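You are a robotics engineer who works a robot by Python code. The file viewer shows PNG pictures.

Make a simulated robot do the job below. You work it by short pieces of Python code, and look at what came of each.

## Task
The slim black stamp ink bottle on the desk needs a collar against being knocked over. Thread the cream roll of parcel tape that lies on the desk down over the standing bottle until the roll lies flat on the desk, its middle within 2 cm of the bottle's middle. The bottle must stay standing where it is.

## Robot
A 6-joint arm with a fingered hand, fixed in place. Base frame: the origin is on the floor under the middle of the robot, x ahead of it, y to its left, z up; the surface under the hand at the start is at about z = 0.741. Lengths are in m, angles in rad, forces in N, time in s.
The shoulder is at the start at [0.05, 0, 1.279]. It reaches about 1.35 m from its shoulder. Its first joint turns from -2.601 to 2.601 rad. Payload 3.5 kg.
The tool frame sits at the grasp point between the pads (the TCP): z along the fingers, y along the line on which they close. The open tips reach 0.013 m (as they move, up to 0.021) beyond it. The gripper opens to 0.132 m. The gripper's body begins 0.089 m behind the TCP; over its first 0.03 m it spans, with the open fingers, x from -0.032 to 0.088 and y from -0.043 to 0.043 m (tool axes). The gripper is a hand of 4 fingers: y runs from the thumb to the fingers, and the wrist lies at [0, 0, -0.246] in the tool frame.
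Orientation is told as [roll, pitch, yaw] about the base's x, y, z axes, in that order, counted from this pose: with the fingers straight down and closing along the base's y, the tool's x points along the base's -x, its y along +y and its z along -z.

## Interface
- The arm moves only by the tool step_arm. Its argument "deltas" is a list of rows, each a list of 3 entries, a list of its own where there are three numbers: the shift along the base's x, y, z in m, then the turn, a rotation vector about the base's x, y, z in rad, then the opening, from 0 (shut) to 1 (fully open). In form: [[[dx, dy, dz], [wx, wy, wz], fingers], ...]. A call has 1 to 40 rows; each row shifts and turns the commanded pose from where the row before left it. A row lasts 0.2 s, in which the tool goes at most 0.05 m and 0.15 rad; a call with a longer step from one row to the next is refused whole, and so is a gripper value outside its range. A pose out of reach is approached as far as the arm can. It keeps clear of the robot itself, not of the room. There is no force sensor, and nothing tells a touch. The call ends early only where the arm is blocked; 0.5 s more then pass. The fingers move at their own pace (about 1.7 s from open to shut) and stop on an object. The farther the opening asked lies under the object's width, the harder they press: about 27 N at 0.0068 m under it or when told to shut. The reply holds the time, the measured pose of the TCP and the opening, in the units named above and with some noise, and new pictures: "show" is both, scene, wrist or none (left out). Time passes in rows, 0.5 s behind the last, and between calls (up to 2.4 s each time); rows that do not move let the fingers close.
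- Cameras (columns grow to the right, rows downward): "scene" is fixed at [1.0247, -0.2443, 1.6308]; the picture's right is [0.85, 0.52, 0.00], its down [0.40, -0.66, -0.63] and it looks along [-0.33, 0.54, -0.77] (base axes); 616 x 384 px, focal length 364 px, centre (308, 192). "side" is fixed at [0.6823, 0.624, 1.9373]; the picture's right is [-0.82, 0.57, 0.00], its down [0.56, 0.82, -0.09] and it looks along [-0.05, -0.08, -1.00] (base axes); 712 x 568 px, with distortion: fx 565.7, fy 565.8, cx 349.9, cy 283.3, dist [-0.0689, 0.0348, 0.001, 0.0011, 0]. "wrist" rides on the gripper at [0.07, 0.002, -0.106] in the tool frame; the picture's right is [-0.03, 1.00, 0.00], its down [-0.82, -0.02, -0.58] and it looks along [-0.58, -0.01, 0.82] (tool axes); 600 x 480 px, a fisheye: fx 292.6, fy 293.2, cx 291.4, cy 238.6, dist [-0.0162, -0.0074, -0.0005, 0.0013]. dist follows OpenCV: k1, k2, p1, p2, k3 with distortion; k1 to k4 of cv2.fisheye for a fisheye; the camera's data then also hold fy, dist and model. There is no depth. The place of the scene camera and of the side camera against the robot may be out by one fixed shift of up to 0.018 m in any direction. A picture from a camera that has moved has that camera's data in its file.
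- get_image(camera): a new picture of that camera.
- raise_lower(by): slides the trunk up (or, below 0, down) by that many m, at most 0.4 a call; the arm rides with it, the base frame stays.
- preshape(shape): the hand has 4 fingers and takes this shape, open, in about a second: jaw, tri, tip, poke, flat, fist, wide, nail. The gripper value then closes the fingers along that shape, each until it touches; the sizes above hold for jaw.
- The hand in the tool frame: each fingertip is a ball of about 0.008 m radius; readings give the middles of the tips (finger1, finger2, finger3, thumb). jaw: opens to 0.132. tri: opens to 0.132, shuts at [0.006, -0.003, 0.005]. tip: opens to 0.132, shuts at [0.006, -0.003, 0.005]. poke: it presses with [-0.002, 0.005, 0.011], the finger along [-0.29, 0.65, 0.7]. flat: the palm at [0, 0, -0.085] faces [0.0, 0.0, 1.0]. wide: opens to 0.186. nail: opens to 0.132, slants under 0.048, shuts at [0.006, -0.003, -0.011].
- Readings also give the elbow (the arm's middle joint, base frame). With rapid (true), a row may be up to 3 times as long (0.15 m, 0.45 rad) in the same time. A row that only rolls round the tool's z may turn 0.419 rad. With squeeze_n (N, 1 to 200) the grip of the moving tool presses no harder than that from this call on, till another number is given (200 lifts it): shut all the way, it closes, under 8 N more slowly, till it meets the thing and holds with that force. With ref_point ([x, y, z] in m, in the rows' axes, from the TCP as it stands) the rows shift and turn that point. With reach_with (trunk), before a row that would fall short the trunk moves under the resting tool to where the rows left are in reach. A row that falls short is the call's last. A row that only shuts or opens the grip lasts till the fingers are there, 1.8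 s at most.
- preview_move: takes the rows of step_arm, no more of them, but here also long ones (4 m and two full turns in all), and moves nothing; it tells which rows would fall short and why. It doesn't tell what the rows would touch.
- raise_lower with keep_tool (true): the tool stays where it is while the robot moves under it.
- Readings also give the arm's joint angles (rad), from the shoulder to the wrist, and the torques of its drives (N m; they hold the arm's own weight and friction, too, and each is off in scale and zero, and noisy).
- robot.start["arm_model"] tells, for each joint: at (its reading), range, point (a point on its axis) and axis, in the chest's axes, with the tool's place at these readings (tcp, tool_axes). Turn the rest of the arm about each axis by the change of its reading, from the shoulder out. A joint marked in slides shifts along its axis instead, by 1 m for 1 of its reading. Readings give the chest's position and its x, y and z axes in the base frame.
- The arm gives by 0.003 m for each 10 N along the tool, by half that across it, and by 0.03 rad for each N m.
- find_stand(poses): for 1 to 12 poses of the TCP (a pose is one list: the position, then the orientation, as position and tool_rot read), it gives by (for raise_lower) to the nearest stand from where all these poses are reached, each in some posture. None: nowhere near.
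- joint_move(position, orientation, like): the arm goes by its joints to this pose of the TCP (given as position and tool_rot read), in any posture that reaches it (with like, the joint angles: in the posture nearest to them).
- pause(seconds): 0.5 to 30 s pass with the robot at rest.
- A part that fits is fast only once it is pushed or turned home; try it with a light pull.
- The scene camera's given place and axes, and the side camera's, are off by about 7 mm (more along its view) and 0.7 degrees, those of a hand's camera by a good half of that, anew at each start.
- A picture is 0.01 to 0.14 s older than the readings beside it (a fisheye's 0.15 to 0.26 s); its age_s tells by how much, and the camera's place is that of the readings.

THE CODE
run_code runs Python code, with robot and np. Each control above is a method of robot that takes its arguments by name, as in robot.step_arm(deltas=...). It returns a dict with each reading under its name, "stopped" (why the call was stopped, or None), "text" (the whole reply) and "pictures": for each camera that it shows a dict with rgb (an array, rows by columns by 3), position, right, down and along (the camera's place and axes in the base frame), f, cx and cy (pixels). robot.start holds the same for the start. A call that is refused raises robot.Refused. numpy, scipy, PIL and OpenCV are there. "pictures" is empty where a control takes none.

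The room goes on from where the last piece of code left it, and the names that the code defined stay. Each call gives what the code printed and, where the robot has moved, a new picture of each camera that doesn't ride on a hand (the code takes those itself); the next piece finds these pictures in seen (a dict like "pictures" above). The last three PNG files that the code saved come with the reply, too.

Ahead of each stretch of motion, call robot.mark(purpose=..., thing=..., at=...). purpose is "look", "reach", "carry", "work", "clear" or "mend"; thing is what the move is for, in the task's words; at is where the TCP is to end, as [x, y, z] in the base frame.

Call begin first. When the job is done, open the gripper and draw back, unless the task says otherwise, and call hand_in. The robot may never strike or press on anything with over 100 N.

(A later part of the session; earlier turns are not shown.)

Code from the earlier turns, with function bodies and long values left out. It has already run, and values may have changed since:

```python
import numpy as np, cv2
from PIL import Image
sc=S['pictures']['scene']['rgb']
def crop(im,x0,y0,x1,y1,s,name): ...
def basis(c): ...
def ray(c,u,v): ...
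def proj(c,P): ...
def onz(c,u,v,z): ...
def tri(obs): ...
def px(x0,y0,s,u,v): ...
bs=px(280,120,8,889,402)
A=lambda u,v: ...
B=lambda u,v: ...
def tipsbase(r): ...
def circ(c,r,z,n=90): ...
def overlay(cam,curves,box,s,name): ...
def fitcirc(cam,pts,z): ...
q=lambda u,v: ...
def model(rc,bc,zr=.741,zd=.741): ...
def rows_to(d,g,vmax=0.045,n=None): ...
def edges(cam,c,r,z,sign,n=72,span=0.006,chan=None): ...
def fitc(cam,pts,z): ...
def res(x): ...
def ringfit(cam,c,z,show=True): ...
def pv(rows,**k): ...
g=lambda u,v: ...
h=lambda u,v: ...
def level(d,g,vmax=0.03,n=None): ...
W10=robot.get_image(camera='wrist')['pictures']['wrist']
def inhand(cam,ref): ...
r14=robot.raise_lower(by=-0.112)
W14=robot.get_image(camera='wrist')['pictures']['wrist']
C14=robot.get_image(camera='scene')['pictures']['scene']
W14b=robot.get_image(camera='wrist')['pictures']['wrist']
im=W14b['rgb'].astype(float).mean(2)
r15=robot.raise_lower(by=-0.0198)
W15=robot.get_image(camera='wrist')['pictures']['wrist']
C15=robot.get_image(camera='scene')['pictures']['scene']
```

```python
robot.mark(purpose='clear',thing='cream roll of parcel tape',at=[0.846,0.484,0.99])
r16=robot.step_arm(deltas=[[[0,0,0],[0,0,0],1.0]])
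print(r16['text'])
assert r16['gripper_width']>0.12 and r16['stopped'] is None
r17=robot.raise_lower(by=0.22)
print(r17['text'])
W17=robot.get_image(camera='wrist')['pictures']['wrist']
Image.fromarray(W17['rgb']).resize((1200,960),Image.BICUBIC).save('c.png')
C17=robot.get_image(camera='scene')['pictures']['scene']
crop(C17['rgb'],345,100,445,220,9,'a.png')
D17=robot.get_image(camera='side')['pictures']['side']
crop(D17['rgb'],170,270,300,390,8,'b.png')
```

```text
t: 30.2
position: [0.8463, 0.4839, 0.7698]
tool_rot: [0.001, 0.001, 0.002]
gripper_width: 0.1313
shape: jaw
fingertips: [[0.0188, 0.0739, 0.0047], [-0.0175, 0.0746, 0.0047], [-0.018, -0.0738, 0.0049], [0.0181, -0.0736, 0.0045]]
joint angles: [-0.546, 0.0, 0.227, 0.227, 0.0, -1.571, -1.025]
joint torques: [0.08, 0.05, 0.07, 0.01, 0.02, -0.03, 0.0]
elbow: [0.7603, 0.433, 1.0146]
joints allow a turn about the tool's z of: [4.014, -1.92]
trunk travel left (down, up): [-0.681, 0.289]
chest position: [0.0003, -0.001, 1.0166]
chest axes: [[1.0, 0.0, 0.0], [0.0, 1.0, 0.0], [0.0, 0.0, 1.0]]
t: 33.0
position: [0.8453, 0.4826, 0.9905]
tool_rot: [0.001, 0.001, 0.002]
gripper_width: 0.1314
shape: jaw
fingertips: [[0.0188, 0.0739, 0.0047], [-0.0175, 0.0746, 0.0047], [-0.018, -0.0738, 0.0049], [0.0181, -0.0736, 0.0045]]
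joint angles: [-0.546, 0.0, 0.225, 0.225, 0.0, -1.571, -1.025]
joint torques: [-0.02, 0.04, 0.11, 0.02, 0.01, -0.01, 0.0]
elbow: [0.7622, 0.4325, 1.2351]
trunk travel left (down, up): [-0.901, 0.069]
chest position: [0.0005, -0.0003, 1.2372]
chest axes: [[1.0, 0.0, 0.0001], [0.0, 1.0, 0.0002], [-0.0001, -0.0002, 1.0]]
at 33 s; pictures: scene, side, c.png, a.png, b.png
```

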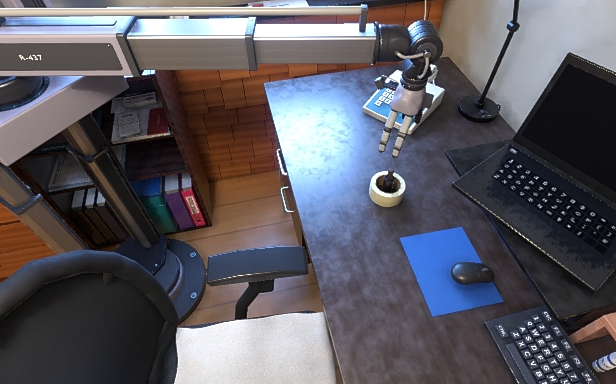

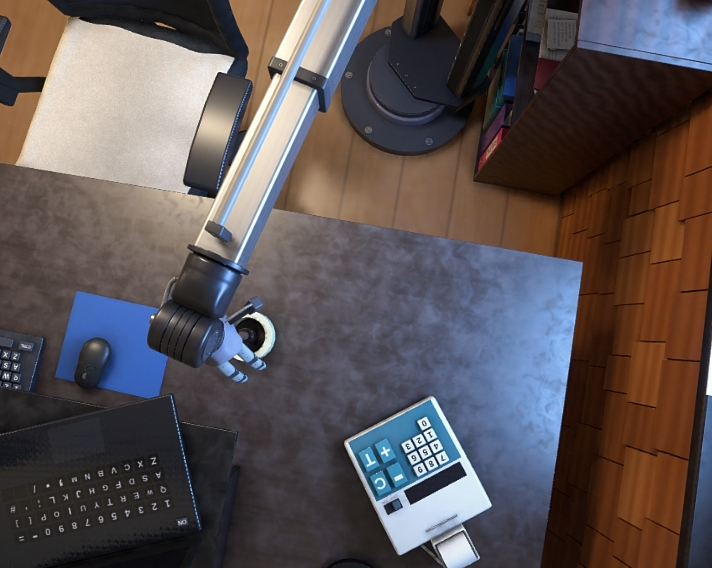

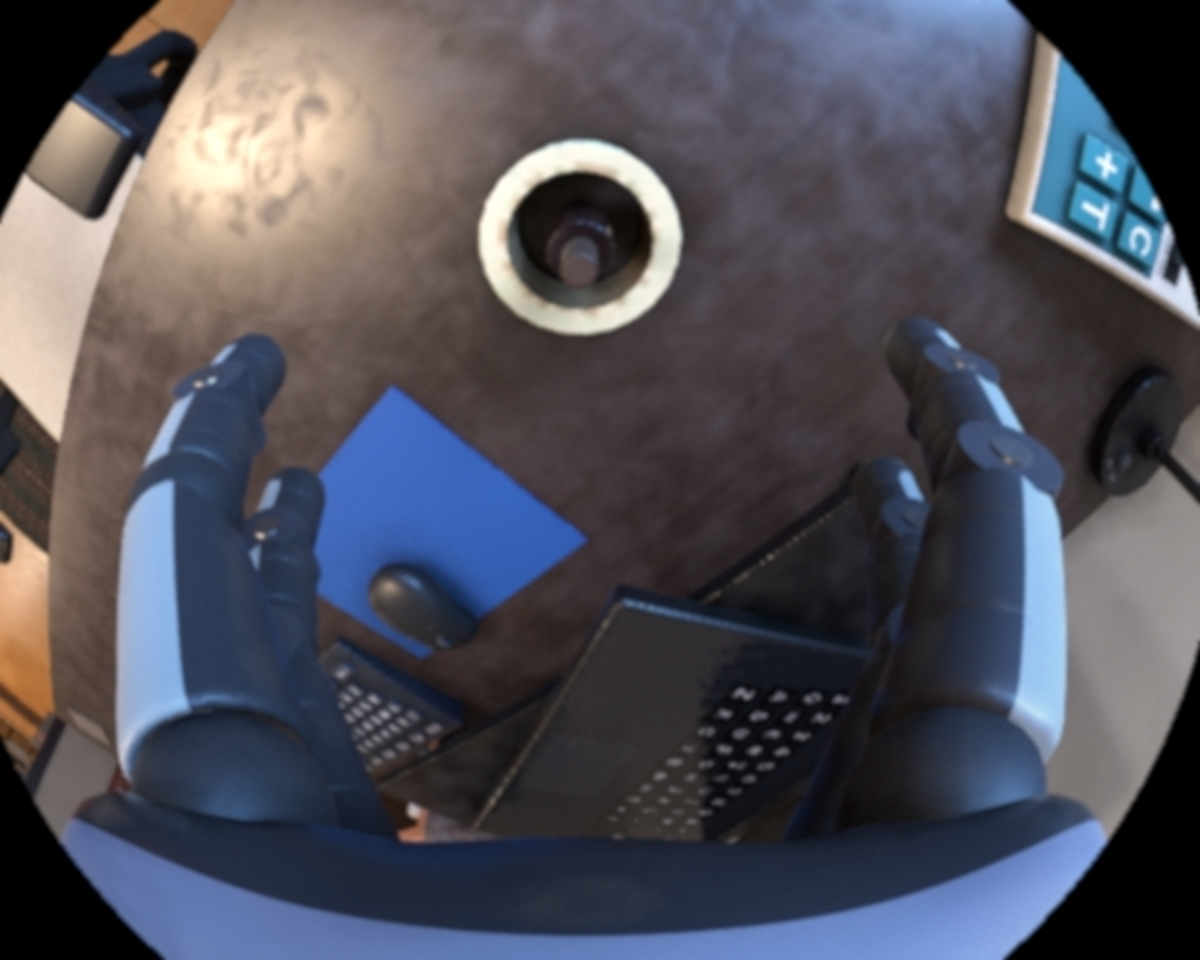

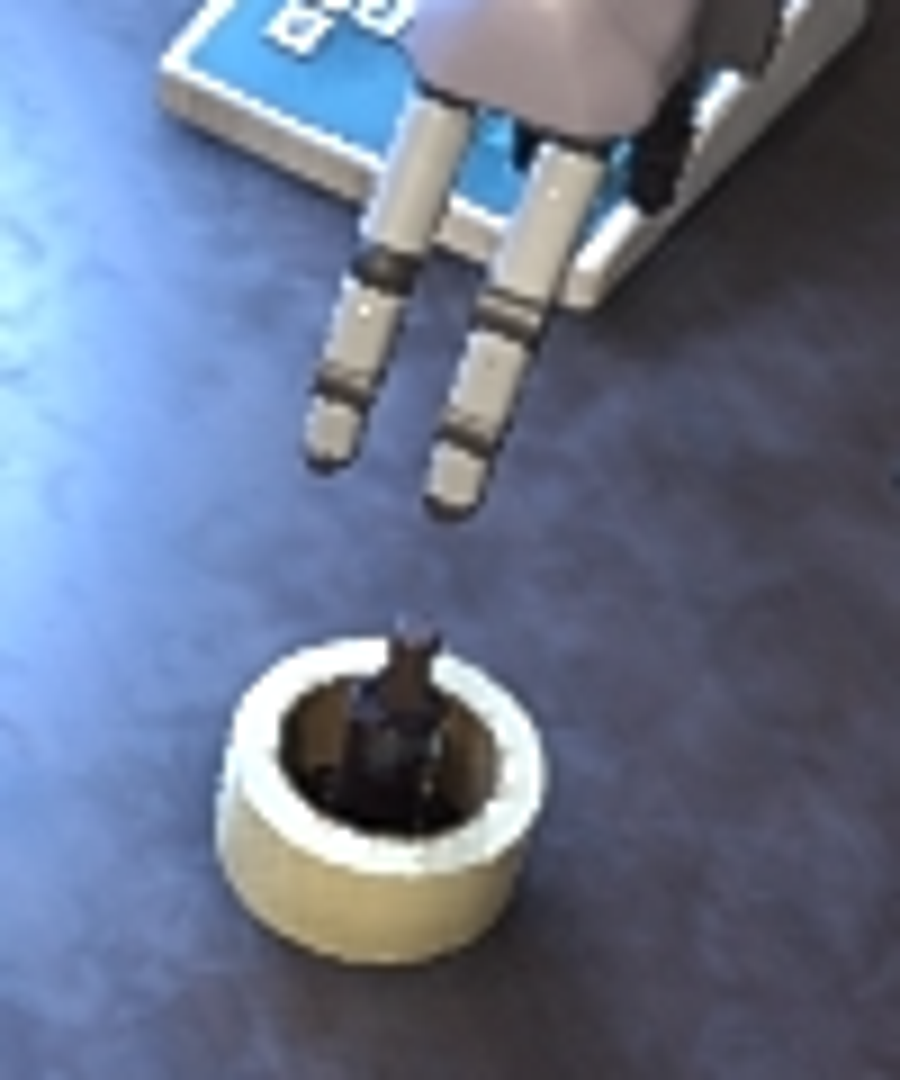

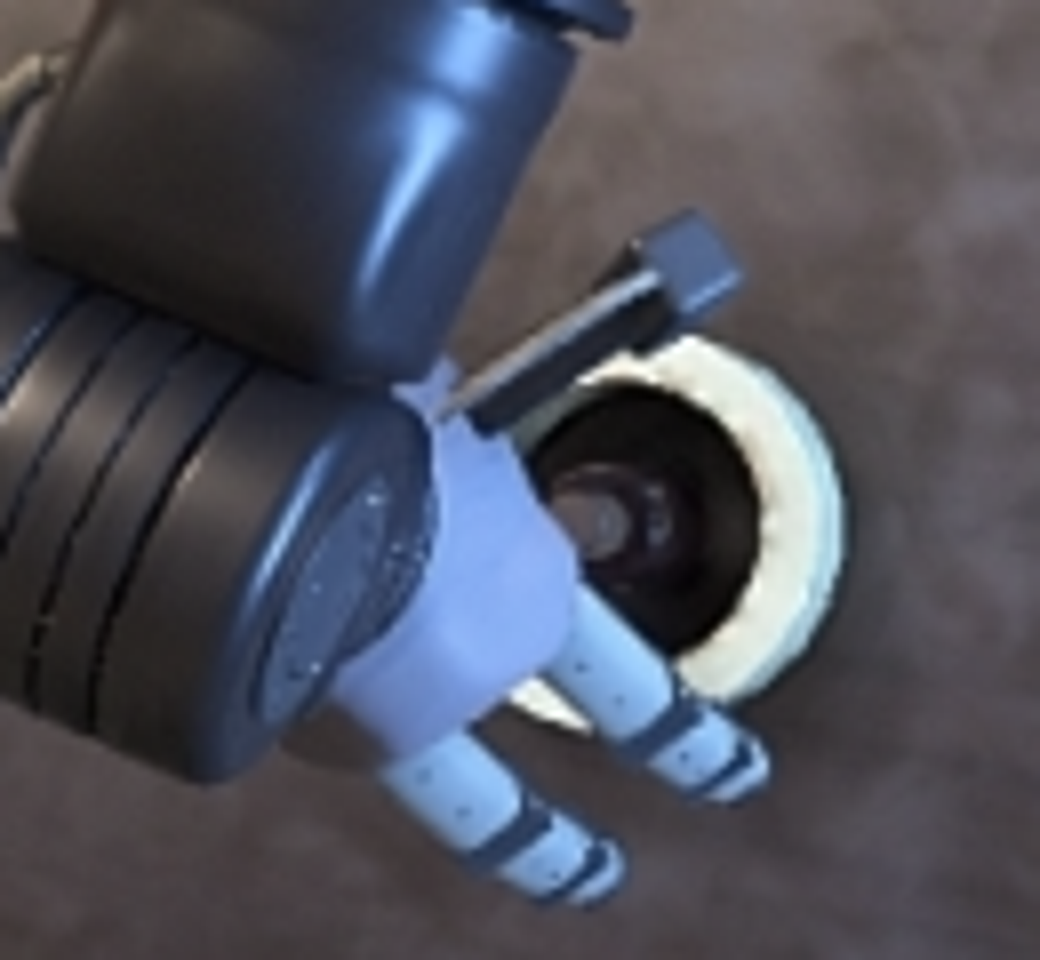

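```python
e=ringfit(W17,(.842,.483),.7925)
c=fitc(W17,e[1],.7925);b=onz(W17,*B(578,265),.8515)
print('roll',c,'cap',b,'offset',np.hypot(*(c[:2]-b[:2])))
print('cap in scene now',px(345,100,9,415,632),'at start',bs)
df=np.abs(C17['rgb'].astype(int)-sc.astype(int)).max(2)
Image.fromarray(np.clip(df*3,0,255).astype(np.uint8)).resize((1232,768)).save('a.png')
```

```text
roll [0.8424 0.4821 0.0379] cap [0.8402 0.482  0.8515] offset 0.002190177425187553
cap in scene now (390.6666666666667, 169.77777777777777) at start (390.6875, 169.8125)
at 33 s; pictures: a.png
```

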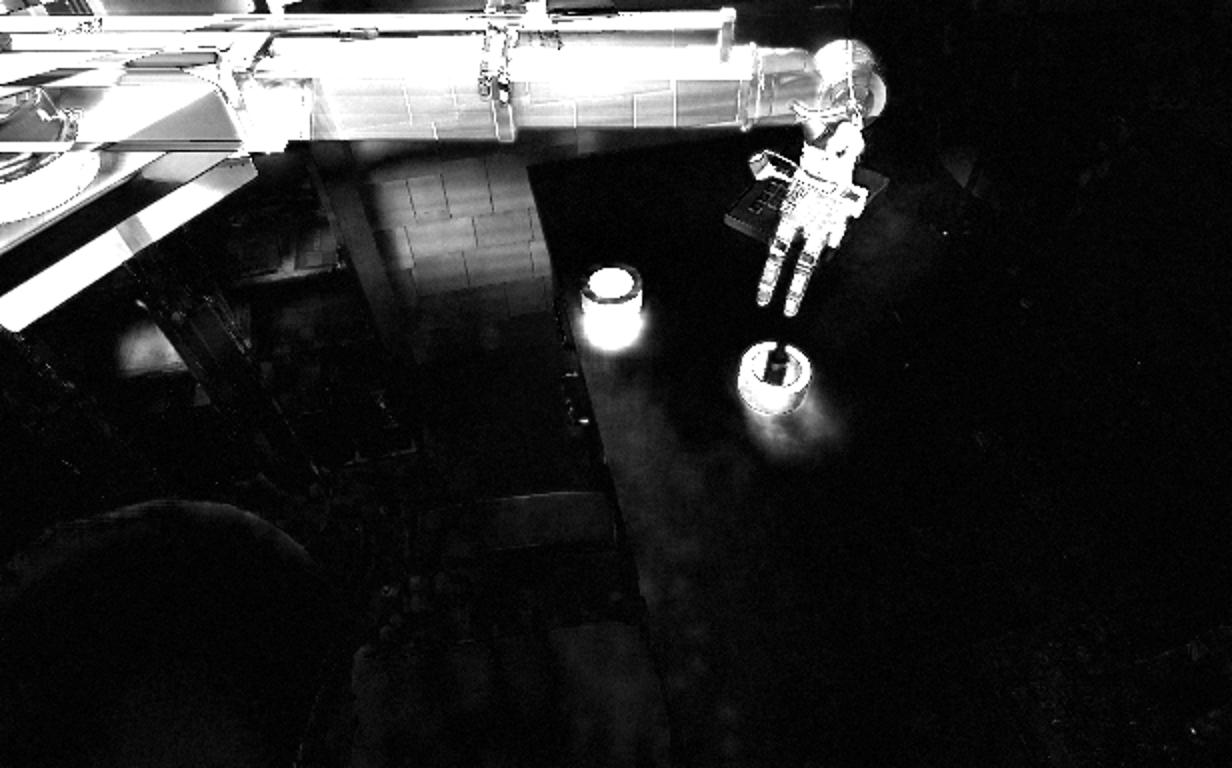

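Request:
hand_in()

```text
Handed in.
```

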